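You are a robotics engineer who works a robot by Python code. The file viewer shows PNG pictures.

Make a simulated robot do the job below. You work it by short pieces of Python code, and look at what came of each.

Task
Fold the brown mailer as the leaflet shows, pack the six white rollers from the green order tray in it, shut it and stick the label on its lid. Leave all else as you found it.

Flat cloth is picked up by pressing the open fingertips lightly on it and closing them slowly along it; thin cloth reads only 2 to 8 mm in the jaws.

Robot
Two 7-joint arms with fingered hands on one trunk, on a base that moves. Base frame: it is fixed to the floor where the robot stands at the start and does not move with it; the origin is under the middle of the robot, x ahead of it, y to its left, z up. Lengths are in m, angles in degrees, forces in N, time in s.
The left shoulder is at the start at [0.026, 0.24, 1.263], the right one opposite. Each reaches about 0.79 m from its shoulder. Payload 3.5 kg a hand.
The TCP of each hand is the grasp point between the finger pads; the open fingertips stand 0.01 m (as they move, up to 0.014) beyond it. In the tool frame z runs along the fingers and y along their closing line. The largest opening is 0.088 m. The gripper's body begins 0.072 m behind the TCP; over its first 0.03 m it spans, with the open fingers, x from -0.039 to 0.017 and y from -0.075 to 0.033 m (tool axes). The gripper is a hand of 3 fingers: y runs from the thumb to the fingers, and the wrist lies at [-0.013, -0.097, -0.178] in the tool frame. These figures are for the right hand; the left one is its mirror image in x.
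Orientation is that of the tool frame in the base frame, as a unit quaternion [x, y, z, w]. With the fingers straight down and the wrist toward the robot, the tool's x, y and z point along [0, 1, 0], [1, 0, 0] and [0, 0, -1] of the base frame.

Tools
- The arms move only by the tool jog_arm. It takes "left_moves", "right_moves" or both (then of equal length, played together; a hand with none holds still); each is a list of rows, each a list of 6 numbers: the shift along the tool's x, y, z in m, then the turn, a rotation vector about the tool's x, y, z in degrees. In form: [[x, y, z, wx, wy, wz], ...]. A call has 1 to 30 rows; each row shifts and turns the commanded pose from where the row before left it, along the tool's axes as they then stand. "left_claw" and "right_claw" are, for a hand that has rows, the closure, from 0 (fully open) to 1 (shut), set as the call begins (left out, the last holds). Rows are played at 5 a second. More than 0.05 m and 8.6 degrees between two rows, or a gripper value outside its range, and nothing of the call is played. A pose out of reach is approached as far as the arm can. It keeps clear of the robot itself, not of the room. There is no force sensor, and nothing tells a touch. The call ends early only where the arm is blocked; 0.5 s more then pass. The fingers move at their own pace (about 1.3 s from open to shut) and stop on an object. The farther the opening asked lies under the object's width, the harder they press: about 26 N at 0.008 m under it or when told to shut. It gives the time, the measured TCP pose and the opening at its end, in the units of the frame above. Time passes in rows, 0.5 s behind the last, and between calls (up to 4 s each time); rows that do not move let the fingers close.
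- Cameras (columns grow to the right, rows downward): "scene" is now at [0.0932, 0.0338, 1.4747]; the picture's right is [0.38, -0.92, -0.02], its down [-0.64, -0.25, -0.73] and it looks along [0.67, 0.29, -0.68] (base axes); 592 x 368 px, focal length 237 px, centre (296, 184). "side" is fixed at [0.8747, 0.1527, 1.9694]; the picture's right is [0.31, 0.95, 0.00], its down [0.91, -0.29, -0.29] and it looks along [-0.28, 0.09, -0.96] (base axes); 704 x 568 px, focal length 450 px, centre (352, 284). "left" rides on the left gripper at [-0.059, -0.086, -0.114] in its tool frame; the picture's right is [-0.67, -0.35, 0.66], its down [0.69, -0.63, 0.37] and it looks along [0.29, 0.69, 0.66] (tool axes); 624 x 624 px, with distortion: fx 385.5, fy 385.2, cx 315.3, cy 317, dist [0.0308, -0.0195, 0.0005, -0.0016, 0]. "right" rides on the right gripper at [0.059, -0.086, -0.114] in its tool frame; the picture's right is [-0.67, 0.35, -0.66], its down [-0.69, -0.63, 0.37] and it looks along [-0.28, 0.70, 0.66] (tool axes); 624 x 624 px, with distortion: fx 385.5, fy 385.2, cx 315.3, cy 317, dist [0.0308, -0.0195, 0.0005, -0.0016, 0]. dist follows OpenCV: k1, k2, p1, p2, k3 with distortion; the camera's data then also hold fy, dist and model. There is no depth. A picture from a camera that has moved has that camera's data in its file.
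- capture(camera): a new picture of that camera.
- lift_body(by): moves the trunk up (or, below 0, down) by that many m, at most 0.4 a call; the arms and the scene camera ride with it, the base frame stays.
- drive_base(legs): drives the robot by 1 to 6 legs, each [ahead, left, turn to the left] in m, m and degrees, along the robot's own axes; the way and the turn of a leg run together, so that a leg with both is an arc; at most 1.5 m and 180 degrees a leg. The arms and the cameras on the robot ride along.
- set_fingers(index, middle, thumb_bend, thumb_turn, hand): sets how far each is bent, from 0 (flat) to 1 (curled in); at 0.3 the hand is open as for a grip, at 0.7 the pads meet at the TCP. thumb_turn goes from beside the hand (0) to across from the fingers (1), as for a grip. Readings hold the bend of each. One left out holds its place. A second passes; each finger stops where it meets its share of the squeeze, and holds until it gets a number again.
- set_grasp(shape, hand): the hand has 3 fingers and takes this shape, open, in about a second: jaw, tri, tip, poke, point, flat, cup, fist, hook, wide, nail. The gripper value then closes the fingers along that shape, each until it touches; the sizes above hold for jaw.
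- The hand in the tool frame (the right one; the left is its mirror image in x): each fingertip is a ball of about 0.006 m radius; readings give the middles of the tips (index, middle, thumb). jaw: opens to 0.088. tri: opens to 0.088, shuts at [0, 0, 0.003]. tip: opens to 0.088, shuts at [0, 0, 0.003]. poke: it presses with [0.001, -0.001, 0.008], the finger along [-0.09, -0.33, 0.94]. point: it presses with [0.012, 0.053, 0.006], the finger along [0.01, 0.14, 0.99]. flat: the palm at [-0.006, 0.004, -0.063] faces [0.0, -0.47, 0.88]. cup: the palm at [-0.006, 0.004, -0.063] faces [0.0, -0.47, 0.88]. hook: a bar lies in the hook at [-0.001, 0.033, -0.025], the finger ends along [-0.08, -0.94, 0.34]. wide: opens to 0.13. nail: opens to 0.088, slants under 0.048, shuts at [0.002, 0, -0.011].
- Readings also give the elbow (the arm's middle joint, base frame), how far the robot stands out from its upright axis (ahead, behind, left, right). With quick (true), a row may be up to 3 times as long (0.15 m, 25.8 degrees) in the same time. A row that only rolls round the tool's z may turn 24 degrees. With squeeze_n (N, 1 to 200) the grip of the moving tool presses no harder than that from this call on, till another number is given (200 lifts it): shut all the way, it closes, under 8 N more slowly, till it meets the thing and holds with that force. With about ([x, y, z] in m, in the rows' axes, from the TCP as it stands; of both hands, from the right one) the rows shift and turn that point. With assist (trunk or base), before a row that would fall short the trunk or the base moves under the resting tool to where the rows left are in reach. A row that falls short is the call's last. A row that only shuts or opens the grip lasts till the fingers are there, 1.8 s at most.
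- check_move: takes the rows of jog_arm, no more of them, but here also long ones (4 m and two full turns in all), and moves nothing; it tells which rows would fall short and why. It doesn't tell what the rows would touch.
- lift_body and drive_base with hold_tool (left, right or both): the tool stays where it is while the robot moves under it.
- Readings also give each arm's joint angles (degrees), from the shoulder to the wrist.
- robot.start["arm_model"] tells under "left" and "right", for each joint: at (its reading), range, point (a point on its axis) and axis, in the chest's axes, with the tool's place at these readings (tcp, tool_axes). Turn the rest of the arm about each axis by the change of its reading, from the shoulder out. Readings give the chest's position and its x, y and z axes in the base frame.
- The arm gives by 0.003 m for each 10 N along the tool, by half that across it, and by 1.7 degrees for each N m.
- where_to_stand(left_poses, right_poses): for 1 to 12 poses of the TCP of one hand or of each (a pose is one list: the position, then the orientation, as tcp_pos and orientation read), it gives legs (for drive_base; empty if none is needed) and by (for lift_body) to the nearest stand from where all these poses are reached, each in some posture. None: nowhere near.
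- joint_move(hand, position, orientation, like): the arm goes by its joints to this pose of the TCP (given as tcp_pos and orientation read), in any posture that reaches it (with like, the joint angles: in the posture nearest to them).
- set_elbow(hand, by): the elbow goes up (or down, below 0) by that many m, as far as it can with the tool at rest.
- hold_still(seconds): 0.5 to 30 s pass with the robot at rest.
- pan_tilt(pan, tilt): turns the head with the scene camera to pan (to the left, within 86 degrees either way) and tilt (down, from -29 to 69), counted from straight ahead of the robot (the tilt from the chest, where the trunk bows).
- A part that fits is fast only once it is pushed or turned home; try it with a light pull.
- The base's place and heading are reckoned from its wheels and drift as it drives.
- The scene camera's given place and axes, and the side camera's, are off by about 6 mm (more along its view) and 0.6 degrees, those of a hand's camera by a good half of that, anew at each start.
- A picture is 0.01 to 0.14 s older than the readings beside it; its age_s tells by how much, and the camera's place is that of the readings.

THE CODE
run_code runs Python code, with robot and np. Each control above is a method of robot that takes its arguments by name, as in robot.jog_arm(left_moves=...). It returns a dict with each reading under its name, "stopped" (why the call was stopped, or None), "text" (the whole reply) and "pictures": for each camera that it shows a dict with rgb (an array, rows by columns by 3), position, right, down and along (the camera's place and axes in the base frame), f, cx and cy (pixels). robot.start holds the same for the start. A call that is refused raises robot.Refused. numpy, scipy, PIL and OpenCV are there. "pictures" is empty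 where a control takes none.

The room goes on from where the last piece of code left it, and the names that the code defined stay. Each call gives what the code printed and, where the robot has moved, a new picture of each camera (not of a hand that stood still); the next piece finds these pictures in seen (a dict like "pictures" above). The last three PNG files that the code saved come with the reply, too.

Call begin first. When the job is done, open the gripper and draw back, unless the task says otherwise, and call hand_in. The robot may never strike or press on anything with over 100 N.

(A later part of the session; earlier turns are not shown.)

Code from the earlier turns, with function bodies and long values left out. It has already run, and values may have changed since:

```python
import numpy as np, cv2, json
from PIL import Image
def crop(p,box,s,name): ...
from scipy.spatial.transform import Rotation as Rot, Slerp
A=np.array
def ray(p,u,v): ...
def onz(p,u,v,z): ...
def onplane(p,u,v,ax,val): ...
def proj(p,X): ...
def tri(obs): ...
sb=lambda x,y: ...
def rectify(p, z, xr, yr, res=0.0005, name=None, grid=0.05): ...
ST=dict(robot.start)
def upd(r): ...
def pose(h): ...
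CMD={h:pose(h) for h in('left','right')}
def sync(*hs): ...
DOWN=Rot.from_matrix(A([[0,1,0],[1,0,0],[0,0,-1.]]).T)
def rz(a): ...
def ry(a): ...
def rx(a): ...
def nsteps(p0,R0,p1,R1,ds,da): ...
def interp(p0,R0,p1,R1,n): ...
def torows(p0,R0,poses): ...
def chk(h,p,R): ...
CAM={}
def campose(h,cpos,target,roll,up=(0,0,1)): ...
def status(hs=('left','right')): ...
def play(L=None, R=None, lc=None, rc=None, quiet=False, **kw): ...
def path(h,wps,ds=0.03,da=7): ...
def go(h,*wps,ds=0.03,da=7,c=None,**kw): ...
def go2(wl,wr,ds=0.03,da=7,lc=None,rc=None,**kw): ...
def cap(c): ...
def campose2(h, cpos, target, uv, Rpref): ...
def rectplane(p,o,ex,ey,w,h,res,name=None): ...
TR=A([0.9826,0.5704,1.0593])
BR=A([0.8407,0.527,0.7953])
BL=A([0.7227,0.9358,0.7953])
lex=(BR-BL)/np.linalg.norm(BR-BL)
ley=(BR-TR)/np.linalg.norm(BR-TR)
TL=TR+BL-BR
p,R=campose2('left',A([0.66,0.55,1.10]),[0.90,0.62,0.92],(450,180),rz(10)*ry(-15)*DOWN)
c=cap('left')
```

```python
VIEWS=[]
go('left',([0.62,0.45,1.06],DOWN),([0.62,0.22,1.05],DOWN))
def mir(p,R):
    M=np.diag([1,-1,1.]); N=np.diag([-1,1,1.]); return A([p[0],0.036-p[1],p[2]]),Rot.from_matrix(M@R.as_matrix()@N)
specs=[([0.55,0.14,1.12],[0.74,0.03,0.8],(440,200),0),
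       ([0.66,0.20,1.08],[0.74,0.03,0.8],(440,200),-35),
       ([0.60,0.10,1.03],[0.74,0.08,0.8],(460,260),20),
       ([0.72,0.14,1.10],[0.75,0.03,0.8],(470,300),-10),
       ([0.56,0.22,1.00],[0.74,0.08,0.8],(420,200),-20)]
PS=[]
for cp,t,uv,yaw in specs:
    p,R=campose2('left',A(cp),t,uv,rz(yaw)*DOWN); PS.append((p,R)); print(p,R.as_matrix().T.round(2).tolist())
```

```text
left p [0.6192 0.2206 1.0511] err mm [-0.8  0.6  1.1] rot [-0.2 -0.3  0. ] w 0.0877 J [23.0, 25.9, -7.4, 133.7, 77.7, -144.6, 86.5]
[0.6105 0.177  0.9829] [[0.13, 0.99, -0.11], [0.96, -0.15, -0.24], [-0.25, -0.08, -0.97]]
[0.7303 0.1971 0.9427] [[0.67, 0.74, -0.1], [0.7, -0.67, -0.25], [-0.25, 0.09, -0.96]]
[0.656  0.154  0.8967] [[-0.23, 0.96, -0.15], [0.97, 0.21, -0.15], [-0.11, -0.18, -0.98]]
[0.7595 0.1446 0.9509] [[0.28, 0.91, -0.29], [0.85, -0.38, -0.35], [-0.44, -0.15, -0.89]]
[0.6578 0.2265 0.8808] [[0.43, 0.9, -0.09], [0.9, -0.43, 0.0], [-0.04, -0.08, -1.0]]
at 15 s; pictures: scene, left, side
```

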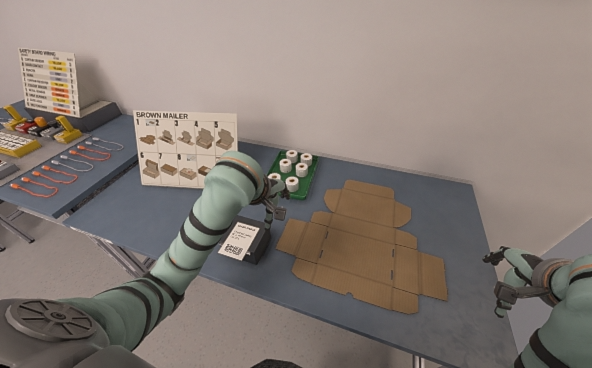

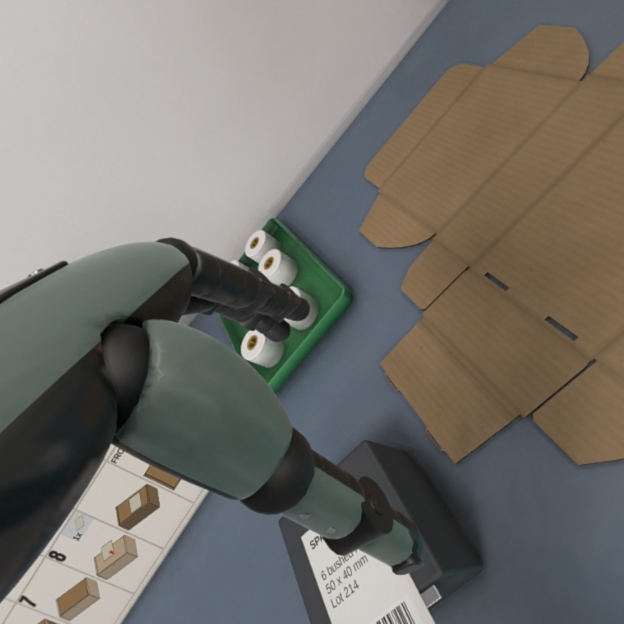

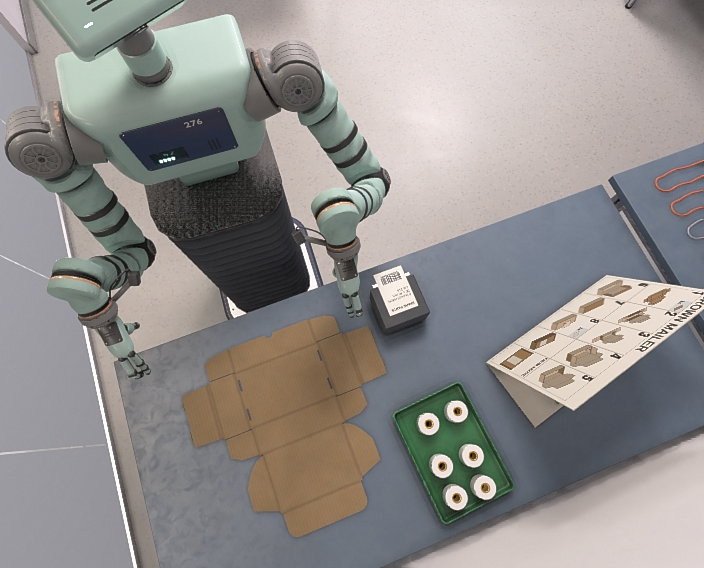

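```python
def snap(h):
    c=cap(h); c['tcp']=pose(h); c['hand']=h; return c
for p,R in PS:
    go('left',(p,R)); VIEWS.append(snap('left'))
go('left',([0.62,0.24,1.03],DOWN))
for p,R in PS:
    go('right',mir(p,R)); VIEWS.append(snap('right'))
go('right',([0.62,-0.22,1.03],DOWN))
def montage(ims,cols,name,s=1):
    ims=[cv2.resize(i,None,fx=s,fy=s,interpolation=cv2.INTER_AREA if s<1 else cv2.INTER_CUBIC) for i in ims]
    h=max(i.shape[0] for i in ims);w=max(i.shape[1] for i in ims);rows=-(-len(ims)//cols)
    M=np.zeros((h*rows,w*cols,3),np.uint8)
    for k,i in enumerate(ims): M[k//cols*h:k//cols*h+i.shape[0],k%cols*w:k%cols*w+i.shape[1]]=i
    Image.fromarray(M).save(name)
montage([v['rgb'] for v in VIEWS],4,'a.png',0.6)
crop(VIEWS[4],(300,0,624,624),2.2,'b.png')
```

```text
left p [0.6086 0.1758 0.9821] err mm [-1.9 -1.2 -0.8] rot [0.1 0.3 0.2] w 0.0877 J [21.9, 22.4, -12.2, 121.7, 81.2, -137.7, 79.6]
left p [0.7297 0.197  0.9424] err mm [-0.6 -0.1 -0.3] rot [-0.2  0.1 -0.1] w 0.0877 J [38.7, 21.1, -8.0, 79.8, 79.7, -114.0, 15.9]
left p [0.6547 0.1533 0.8967] err mm [-1.3 -0.7 -0. ] rot [-0. -0. -0.] w 0.0877 J [16.3, 12.8, -17.2, 108.0, 40.5, -107.7, 74.8]
left p [0.7581 0.1426 0.9525] err mm [-1.4 -2.   1.6] rot [-0.1 -0.1 -0.2] w 0.0877 J [48.2, 15.8, -8.3, 64.7, 76.5, -111.3, 38.7]
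left p [0.6548 0.2254 0.8817] err mm [-3.  -1.1  0.9] rot [ 0.2 -0.2  0.3] w 0.0877 J [10.5, 22.9, -5.6, 104.4, 61.4, -86.5, 15.8]
left p [0.6192 0.2411 1.0306] err mm [-0.8  1.1  0.6] rot [-0.2 -0.4 -0.2] w 0.0877 J [17.7, 20.2, -1.2, 132.4, 69.0, -138.0, 71.3]
right p [ 0.6125 -0.1412  0.9841] err mm [ 2.  -0.2  1.2] rot [-0.3 -0.  -0.1] w 0.0877 J [23.3, 13.5, -13.2, 120.2, 77.1, -144.0, 81.4]
right p [ 0.7314 -0.1603  0.9438] err mm [1.1 0.8 1.1] rot [0.1 0.1 0.1] w 0.0877 J [40.4, 17.1, -9.4, 79.1, 76.5, -113.9, 18.6]
right p [ 0.6565 -0.1193  0.8976] err mm [ 0.5 -1.3  0.9] rot [ 0.2 -0.1  0.1] w 0.0877 J [19.2, 12.5, -22.7, 106.5, 39.9, -108.6, 81.1]
right p [ 0.7606 -0.1097  0.9524] err mm [ 1.1 -1.1  1.5] rot [ 0.   0.1 -0.2] w 0.0877 J [50.2, 14.4, -12.8, 63.5, 75.8, -108.3, 41.8]
right p [ 0.6585 -0.1912  0.8822] err mm [ 0.7 -0.7  1.4] rot [-0.  -0.2 -0.1] w 0.0877 J [12.8, 23.7, -12.3, 105.1, 58.3, -84.7, 22.4]
right p [ 0.6184 -0.2214  1.0321] err mm [-1.6 -1.4  2.1] rot [ 0.1 -0.4  0.2] w 0.0877 J [19.2, 20.2, -5.5, 132.7, 68.0, -139.2, 75.6]
at 35 s; pictures: scene, right, left, side, a.png, b.png
```

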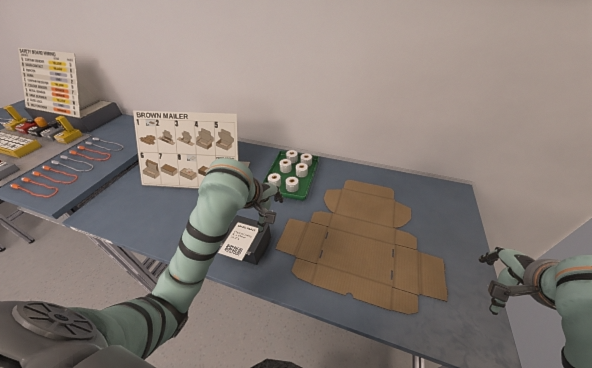

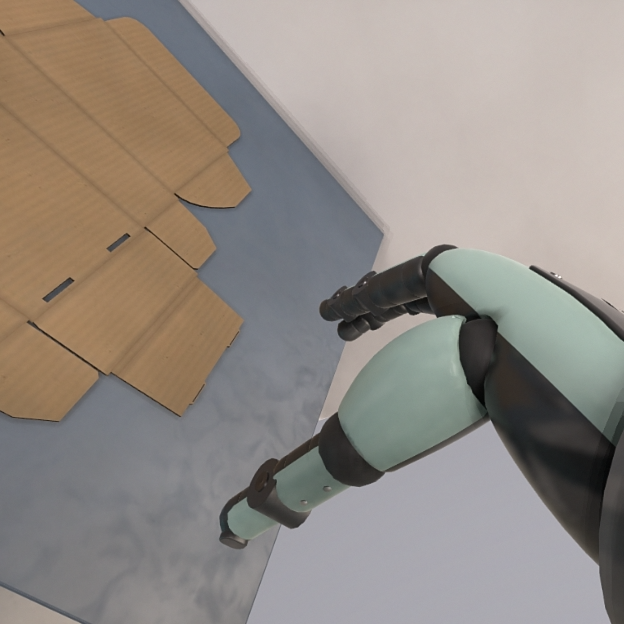

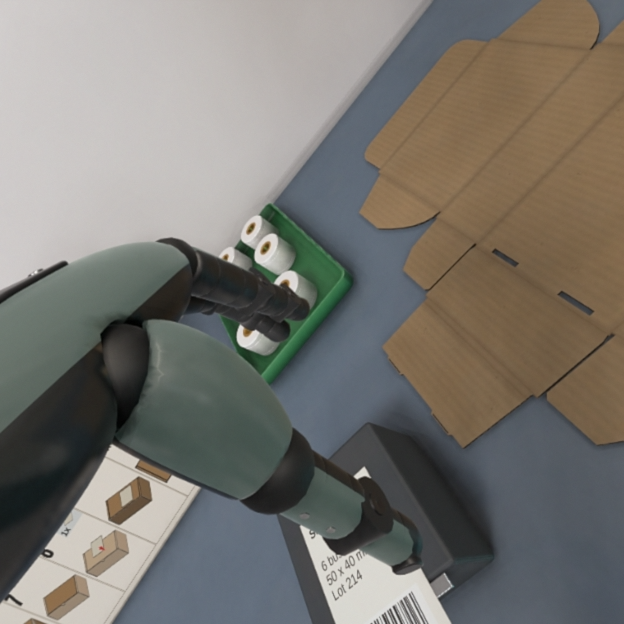

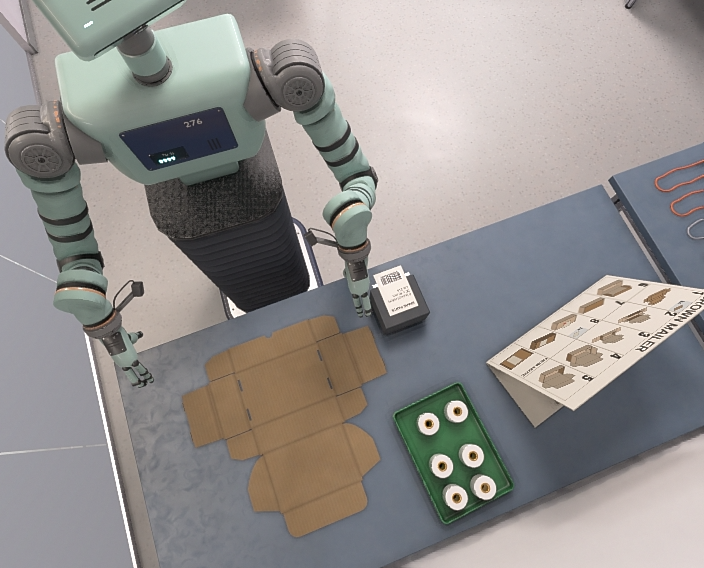

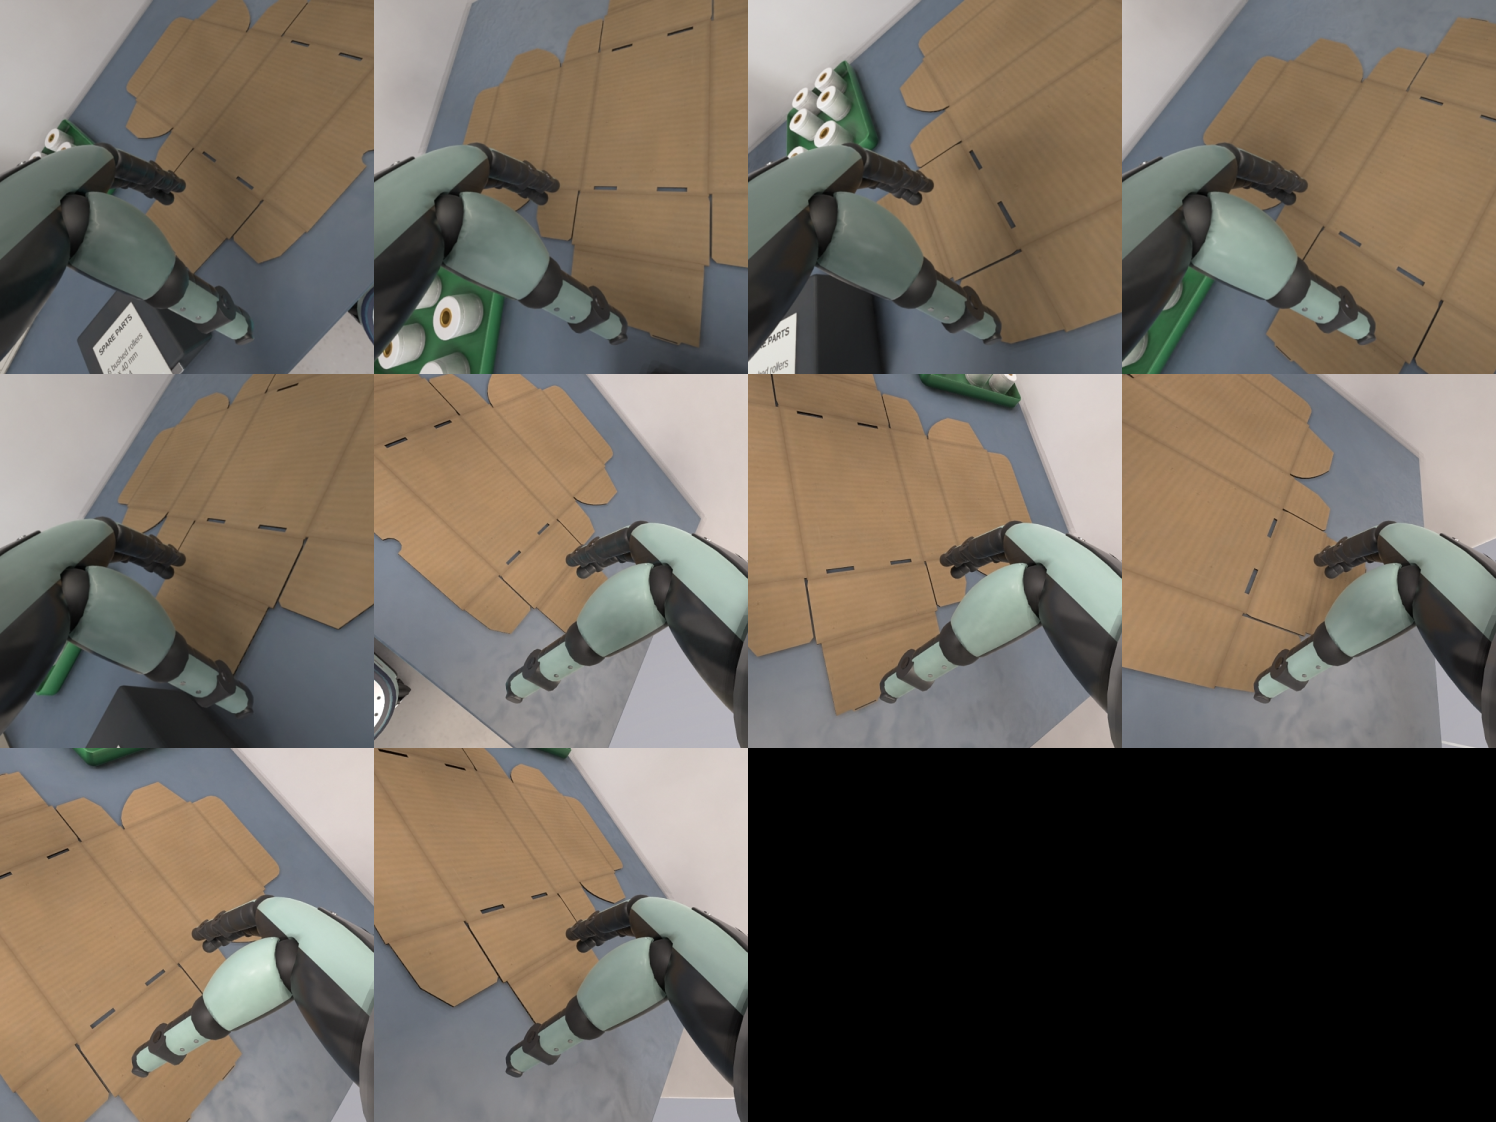

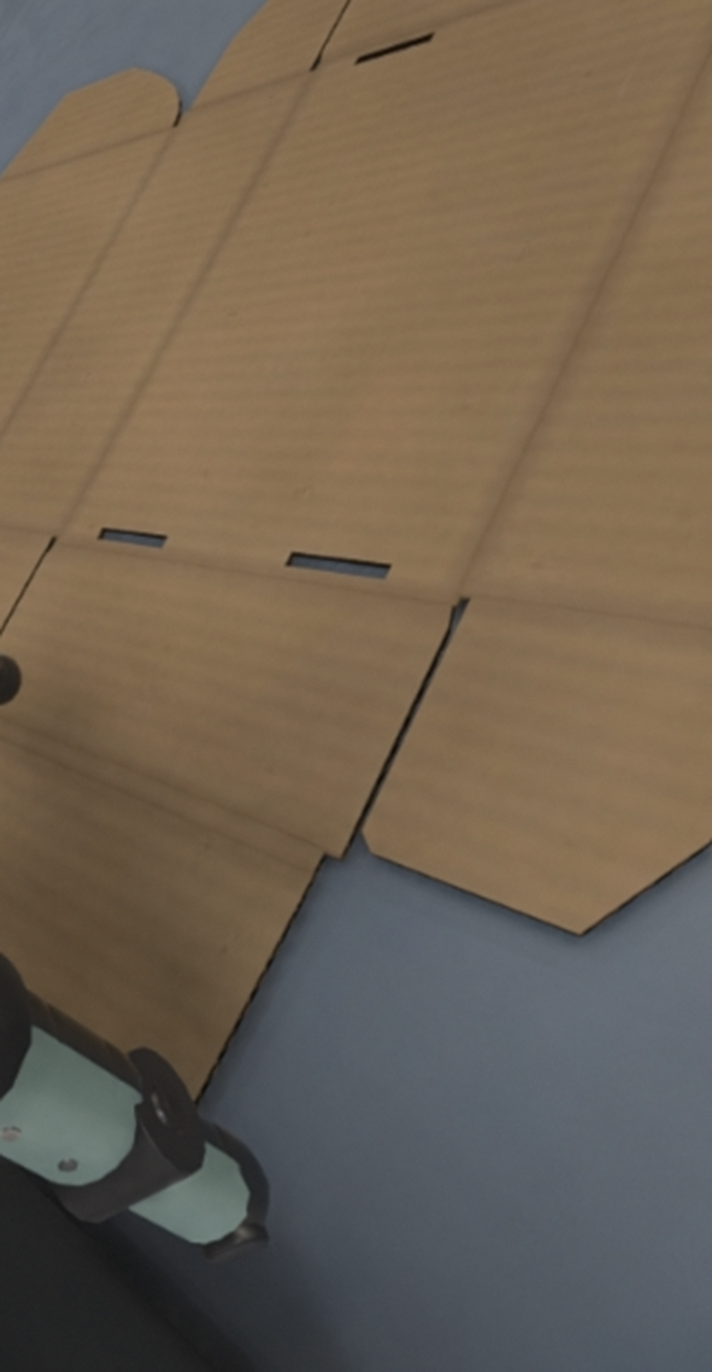

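```python
from scipy.optimize import least_squares
slots0=A([[0.695,-0.092,0.8],[0.772,-0.088,0.8],[0.688,0.123,0.8],[0.765,0.127,0.8]])
def slotcent(p,X):
    im=p['rgb'].astype(float); u,v=proj(p,X)[0]
    ch=(im[...,0]-im[...,2]); 
    r=45; u0,v0=int(u)-r,int(v)-r
    if not(8<u<616 and 8<v<616): return None
    u0=max(u0,0);v0=max(v0,0); w=ch[v0:int(v)+r,u0:int(u)+r]
    th=np.median(w)*0.5; m=(w<th).astype(np.uint8); n,lab,st,ce=cv2.connectedComponentsWithStats(m)
    best=None
    for i in range(1,n):
        x,y,ww,hh,a=st[i]
        if a<30 or x==0 or y==0 or x+ww>=w.shape[1] or y+hh>=w.shape[0]: continue
        d=np.hypot(ce[i][0]+u0-u,ce[i][1]+v0-v)
        if d<25 and(best is None or d<best[0]): best=(d,ce[i]+[u0,v0])
    return None if best is None else best[1]
OBS=[]
for k,v in enumerate(VIEWS):
    for j,X in enumerate(slots0):
        c=slotcent(v,X)
        if c is not None: OBS.append((k,j,c))
print(len(OBS))
def corr(p,d):
    q=dict(p); Rc=Rot.from_matrix(np.stack([p['right'],p['down'],p['along']],1))
    q['position']=p['position']+Rc.apply(d[:3]); M=(Rc*Rot.from_rotvec(d[3:6])).as_matrix(); q['right'],q['down'],q['along']=M.T; return q
def res(x):
    X=x[12:24].reshape(4,3); dv=x[24:].reshape(-1,6); r=[]
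    for k,j,c in OBS:
        v=VIEWS[k]; d=x[:6] if v['hand']=='left' else x[6:12]
        r+=list((proj(corr(v,d+dv[k]),X[j])[0]-c)/0.5)
    sg=A([.003]*3+[.006]*3)
    r+=list(x[:6]/sg)+list(x[6:12]/sg)+list((dv/A([.0007]*3+[.002]*3)).ravel())
    return A(r)
s=least_squares(res,np.r_[np.zeros(12),slots0.ravel(),np.zeros(60)],x_scale=.003)
print(s.cost,s.x[:6],s.x[6:12]);print(s.x[12:24].reshape(4,3)); print(np.abs(res(s.x)[:2*len(OBS)]).max()*.5)
cov=np.linalg.inv(s.jac.T@s.jac); print(np.sqrt(np.diag(cov))[:24]); print(s.x[24:].reshape(-1,6))
```

```text
32
29.51878128955162 [ 0.002  -0.004   0.0069 -0.003   0.0025  0.0026] [-0.0001 -0.0007 -0.0042  0.006   0.0027  0.0071]
[[ 0.6994 -0.0923  0.8045]
 [ 0.7748 -0.0884  0.8043]
 [ 0.688   0.1205  0.8055]
 [ 0.7634  0.1248  0.8052]]
1.3155096701714228
[0.0015 0.0015 0.0017 0.0037 0.0039 0.0033 0.0015 0.0015 0.0018 0.0037 0.0039 0.0033 0.0009 0.001  0.0016 0.0009 0.001  0.0016 0.0009 0.001  0.0016
 0.0009 0.001  0.0016]
[[-0.0003  0.0001 -0.0006  0.0011  0.0001  0.0022]
 [ 0.0007 -0.0008  0.0005  0.0008  0.0022  0.001 ]
 [-0.0006  0.0001  0.0003 -0.0002 -0.0011  0.0003]
 [-0.0001  0.     -0.0005  0.0009  0.0008  0.0013]
 [ 0.0004  0.0004  0.0006 -0.003  -0.0016 -0.0045]
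 [ 0.0003  0.0005  0.0003 -0.0014  0.0013 -0.0005]
 [ 0.0002  0.0003 -0.0004  0.0003 -0.0001  0.0005]
 [-0.0006 -0.0003 -0.0001  0.0006 -0.0012  0.0004]
 [-0.     -0.0002  0.      0.0007 -0.0004 -0.0005]
 [ 0.0001 -0.0003  0.      0.0005  0.0007  0.0009]]
at 35 s; pictures: none, as the robot has not moved
```

```python
DC={'left':s.x[:6].copy(),'right':s.x[6:12].copy()}; DV=s.x[24:].reshape(-1,6); SL=s.x[12:24].reshape(4,3)
VC=[corr(v,DC[v['hand']]+DV[k]) for k,v in enumerate(VIEWS)]
def snap(h):
    c=cap(h)
    if h in DC: c=corr(c,DC[h])
    if h in('left','right'): c['tcp']=pose(h)
    c['hand']=h; return c
ctr=SL.mean(0); e=(SL[1]-SL[0])+(SL[3]-SL[2]); e2=(SL[2]-SL[0])+(SL[3]-SL[1]); print(ctr,np.degrees(np.arctan2(e[1],e[0])),np.degrees(np.arctan2(-e2[0],e2[1])),np.linalg.norm(e)/2,np.linalg.norm(e2)/2)
BOX={'o':A([ctr[0],ctr[1],0.805]),'yaw':np.degrees(np.arctan2(-e2[0],e2[1]))}
def W(u,v=None,w=None):
    x=A(u,float) if v is None else A([u,v,w],float)
    return BOX['o']+rz(BOX['yaw']).apply(x)
def Loc(X): return rz(-BOX['yaw']).apply(A(X)-BOX['o'])
def rectbox(p,w=0,ur=(-.16,.36),vr=(-.28,.28),res=.0005,name=None,grid=.02):
    q=dict(p); Ri=rz(-BOX['yaw']); q['position']=Loc(p['position'])
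    for k in('right','down','along'): q[k]=Ri.apply(p[k])
    return rectify(q,w,ur,vr,res,name,grid)
_=rectbox(VC[0],name='a.png',res=.00045); _=rectbox(VC[5],name='b.png',res=.00045)
```

```text
[0.7314 0.0161 0.8048] 3.084331961401119 3.0659252744445933 0.0755219265439631 0.21332794073118042
at 35 s; pictures: a.png, b.png
```

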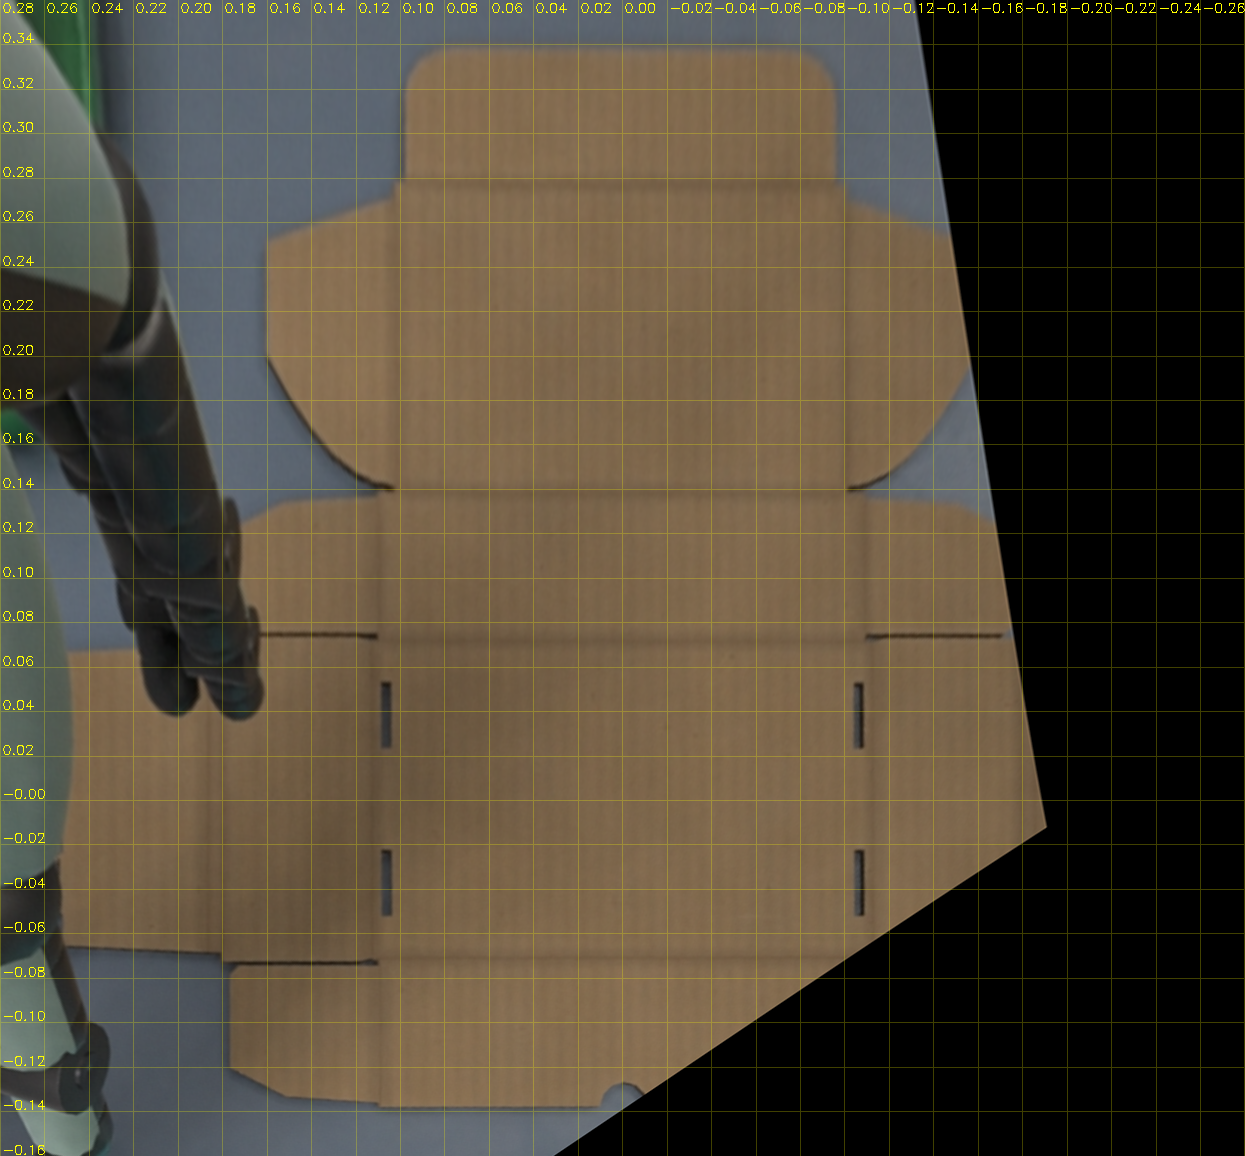

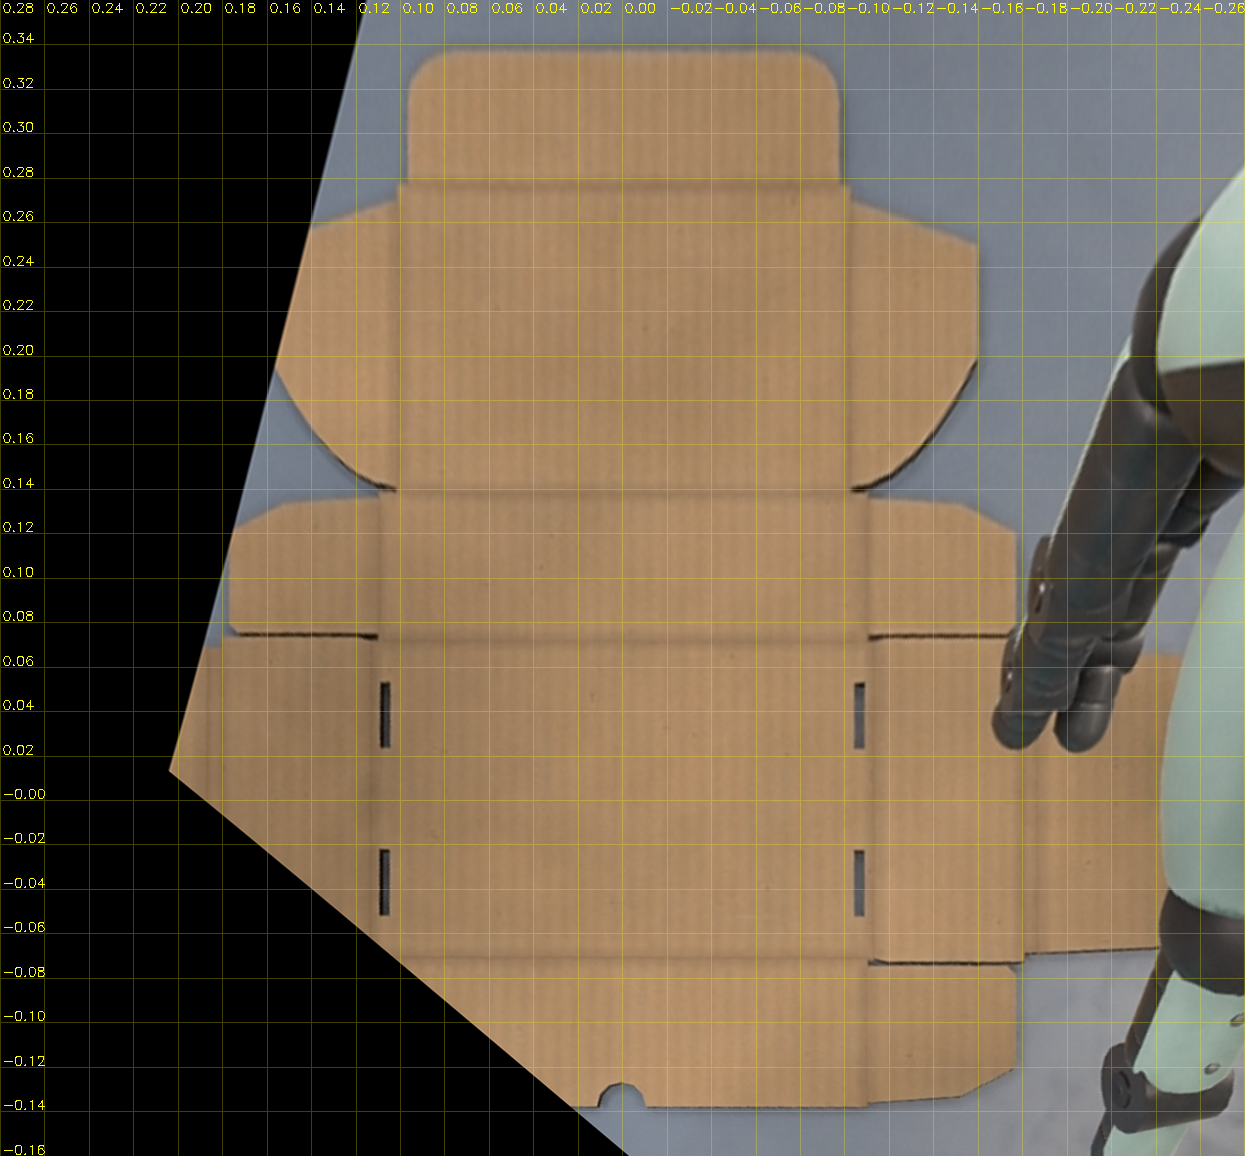

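```python
r=upd(robot.set_grasp(shape='nail',hand='right')); print(ST['right_bend'],ST['right_fingertips'])
pl,Rl=campose2('left',A([0.66,0.14,0.97]),[0.70,-0.07,0.90],(450,200),rz(-60)*DOWN); print(pl,Rl.as_matrix().T.round(2))
print(chk('left',pl,Rl))
```

```text
[0.31, 0.9, 0.3, 0.97] [[-0.0001, 0.0473, 0.0021], [-0.007, -0.0027, -0.0361], [0.0004, -0.0499, 0.0002]]
[0.7525 0.042  0.8949] [[ 0.91  0.38 -0.16]
 [ 0.41 -0.81  0.43]
 [ 0.03 -0.45 -0.89]]
every row is in reach
left fingertips at the last pose, as now bent (base frame): [[0.768, 0.0, 0.913], [0.781, 0.004, 0.91], [0.732, 0.082, 0.871]]
at 36 s; pictures: scene, side
```

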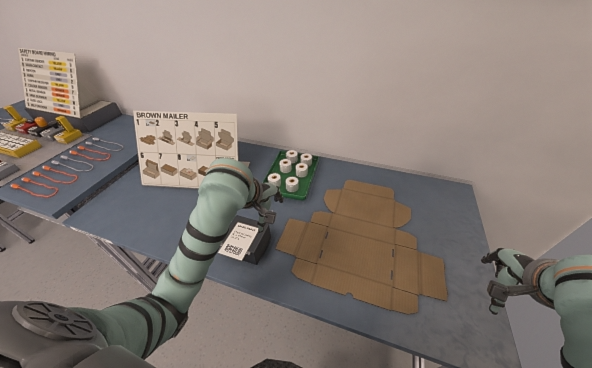

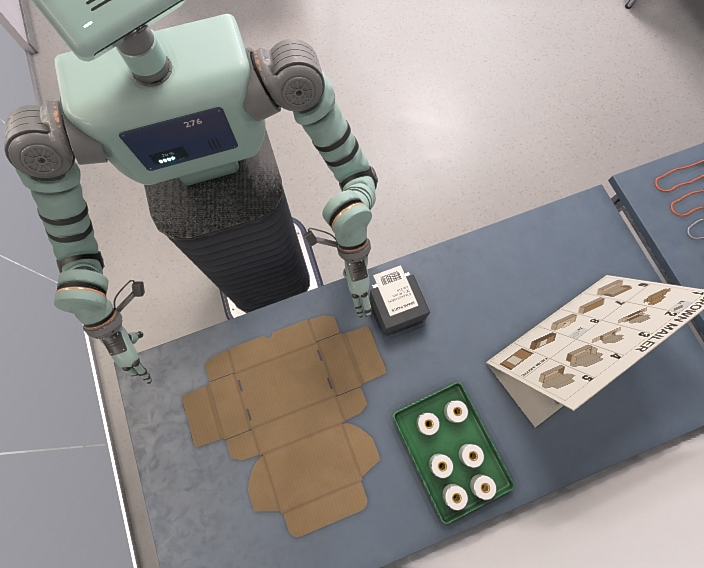

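```python
dz=A([0,0,.04])
go2([(pl+dz,Rl)],[([0.68,-0.07,0.90]+dz,DOWN)])
def wait(h,c=None,n=1,**kw):
    s=[CMD[h]]*n
    return play(L=s,lc=c,quiet=True,**kw) if h=='left' else play(R=s,rc=c,quiet=True,**kw)
HV=[]
for c in(0,0.3,0.5,0.7,0.85,1.0):
    wait('right',c,3); v=snap('left'); v['tips']=A(ST['right_fingertips']); v['rp']=pose('right'); HV.append(v); print(c,ST['right_grip_width'],ST['right_bend'],ST['right_fingertips'])
def toolview(v,hp,yr=(-.13,.09),zr=(-.16,.03),res=.0004,x=0):
    p,R=hp; M=R.as_matrix()
    im=rectplane(v,p+R.apply([x,yr[0],zr[0]]),M[:,1],M[:,2],yr[1]-yr[0],zr[1]-zr[0],res)
    ov=im.copy()
    for y in np.arange(-.2,.2,.01):
        c=int(round((y-yr[0])/res)); cv2.line(ov,(c,0),(c,2000),(255,0,0) if abs(y)<1e-6 else (255,255,0),1)
    for z in np.arange(-.2,.2,.01):
        c=int(round((z-zr[0])/res)); cv2.line(ov,(0,c),(2000,c),(255,0,0) if abs(z)<1e-6 else (255,255,0),1)
    im=cv2.addWeighted(im,.8,ov,.2,0)
    for t in v.get('tips',[]): cv2.circle(im,(int((t[1]-yr[0])/res),int((t[2]-zr[0])/res)),int(.006/res),(255,0,255),1)
    return im
montage([toolview(v,v['rp'],(-.08,.07),(-.12,.03),.0003) for v in HV],3,'a.png')
```

```text
left p [0.7535 0.0411 0.936 ] err mm [ 1.  -0.9  1.1] rot [-0.   0.1 -0.1] w 0.0877 J [37.8, 12.6, -11.5, 66.7, 96.1, -76.1, -33.8]
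right p [ 0.6817 -0.0721  0.9417] err mm [ 1.7 -2.1  1.7] rot [-0.1 -0.2  0.2] w 0.086 J [29.6, 12.4, -32.2, 105.1, 37.5, -111.3, 77.8]
0 0.086 [0.31, 0.93, 0.3, 0.97] [[-0.0001, 0.0473, 0.0021], [-0.0076, -0.0032, -0.0393], [0.0004, -0.0499, 0.0002]]
0.3 0.063 [0.5, 0.94, 0.4, 1.0] [[-0.0007, 0.0308, -0.0009], [-0.0071, -0.0025, -0.0413], [0.0, -0.031, -0.0026]]
0.5 0.0436 [0.57, 0.93, 0.38, 1.0] [[0.0004, 0.0279, -0.01], [-0.008, -0.0028, -0.0386], [0.0002, -0.0291, -0.011]]
0.7 0.0267 [0.7, 0.93, 0.5, 1.0] [[0.0027, 0.0192, -0.0114], [-0.0087, -0.0026, -0.0401], [0.0009, -0.0198, -0.0119]]
0.85 0.0128 [0.73, 0.93, 0.5, 1.0] [[0.0012, 0.0125, -0.0097], [-0.0072, -0.0025, -0.0401], [0.0017, -0.0131, -0.0121]]
1.0 0.0 [0.76, 0.96, 0.55, 1.0] [[0.0037, 0.002, -0.0114], [-0.0069, -0.0027, -0.0436], [0.0018, -0.0056, -0.0112]]
at 47 s; pictures: scene, right, left, side, a.png
```

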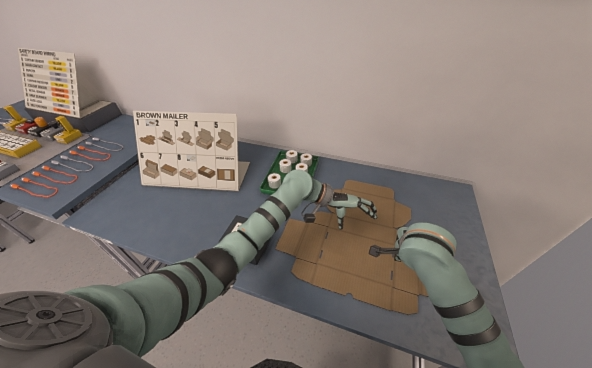

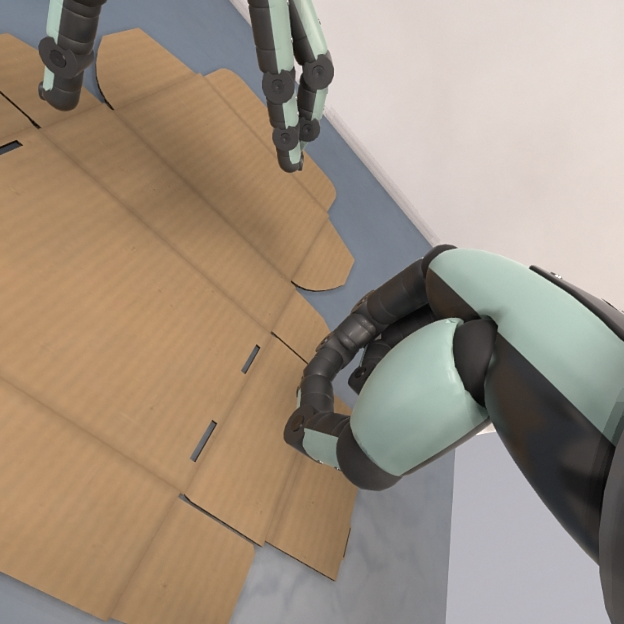

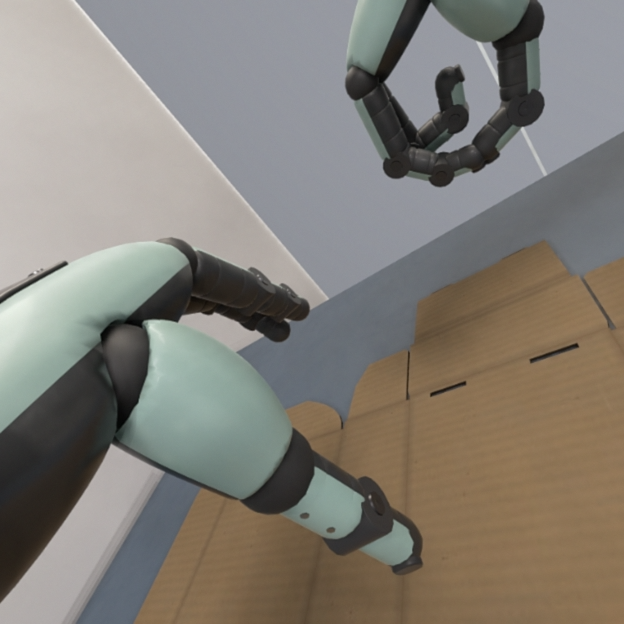

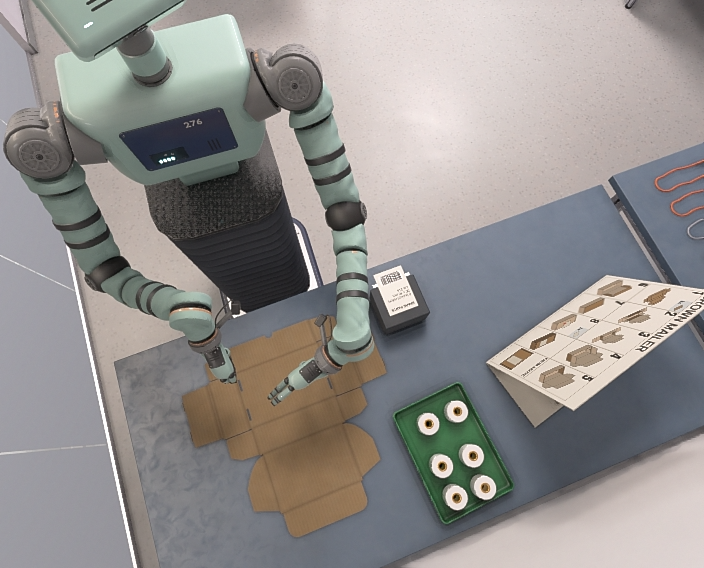

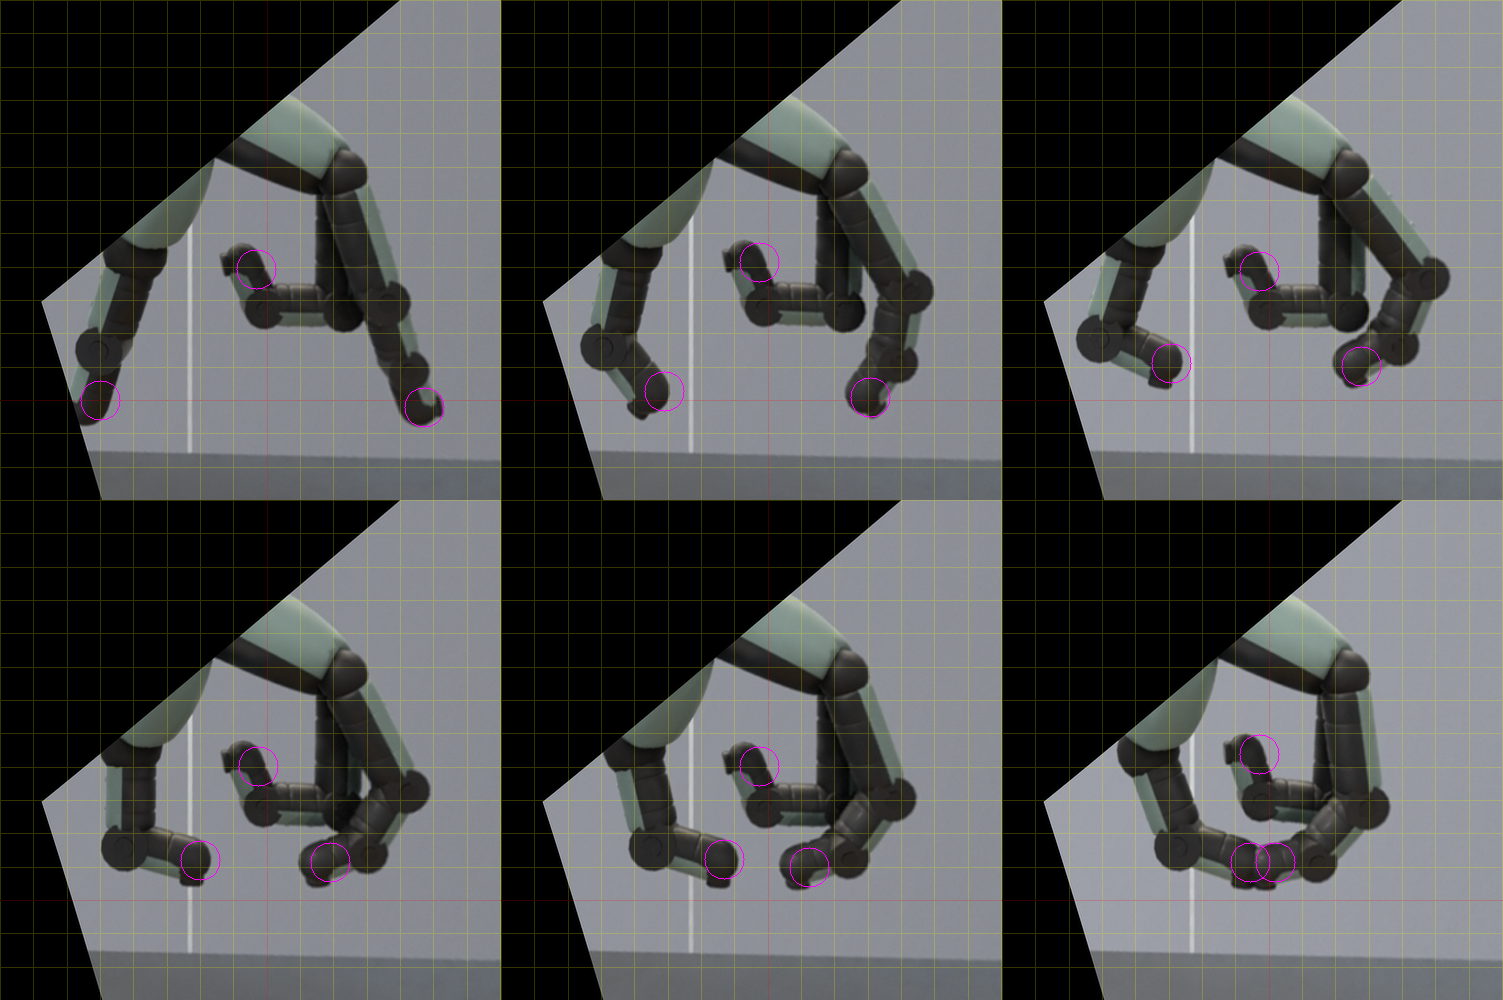

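```python
go('right',([0.70,-0.09,0.905],DOWN),c=0)
HV2=[]
for sh,c in(('poke',None),('point',None),('hook',None),('flat',None),('jaw',0),('jaw',.5),('jaw',1),('tip',.5),('tip',1)):
    if ST['right_shape']!=sh: upd(robot.set_grasp(shape=sh,hand='right'))
    if c is not None: wait('right',c,3)
    else: upd(robot.hold_still(seconds=.5))
    v=snap('left'); v['tips']=A(ST['right_fingertips']); v['rp']=pose('right'); HV2.append(v); print(sh,c,ST['right_grip_width'],ST['right_bend'],ST['right_fingertips'])
montage([toolview(v,v['rp'],(-.09,.10),(-.15,.02),.0004) for v in HV2],3,'a.png')
```

```text
right p [ 0.7015 -0.0925  0.9064] err mm [ 1.5 -2.5  1.4] rot [-0.2 -0.2  0.3] w 0.0815 J [29.7, 16.4, -33.5, 98.3, 34.8, -99.1, 73.4]
poke None 0.0002 [0.71, 0.93, 1.0, 1.0] [[0.0022, -0.0004, 0.0012], [-0.0083, -0.003, -0.0399], [0.0041, -0.0015, -0.0339]]
point None 0.0808 [0.29, 1.0, 0.99, 0.87] [[0.0109, 0.0519, -0.0001], [-0.0076, -0.0053, -0.049], [0.015, 0.0258, -0.0233]]
hook None 0.0397 [0.6, 0.53, 0.73, 0.14] [[0.0071, 0.0284, -0.0141], [-0.0089, 0.0313, -0.0089], [0.0424, 0.0404, -0.0354]]
flat None 0.0805 [0.0, 0.0, 0.7, 0.0] [[0.0099, 0.0817, -0.0211], [-0.0082, 0.0896, -0.0155], [0.0336, 0.048, -0.0405]]
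jaw 0 0.0818 [0.3, 0.3, 0.36, 0.97] [[0.0058, 0.0489, 0.0019], [-0.0091, 0.0493, 0.0027], [0.0004, -0.0509, 0.0009]]
jaw 0.5 0.0439 [0.5, 0.49, 0.52, 1.0] [[0.0052, 0.0283, 0.0042], [-0.0092, 0.0286, 0.0027], [0.0006, -0.0286, 0.0033]]
jaw 1 0.0001 [0.72, 0.72, 0.75, 1.0] [[0.0043, -0.0032, 0.0022], [-0.0107, -0.0001, 0.0019], [-0.0021, 0.0009, 0.0007]]
tip 0.5 0.0431 [0.5, 0.93, 0.51, 1.0] [[0.0, 0.0279, 0.0035], [-0.0083, -0.003, -0.0399], [0.0007, -0.0279, 0.0032]]
tip 1 0.0 [0.77, 0.96, 0.79, 1.0] [[0.0045, -0.0152, -0.0049], [-0.0072, -0.0017, -0.0429], [-0.0055, 0.0074, -0.0031]]
at 68 s; pictures: scene, right, side, a.png
```

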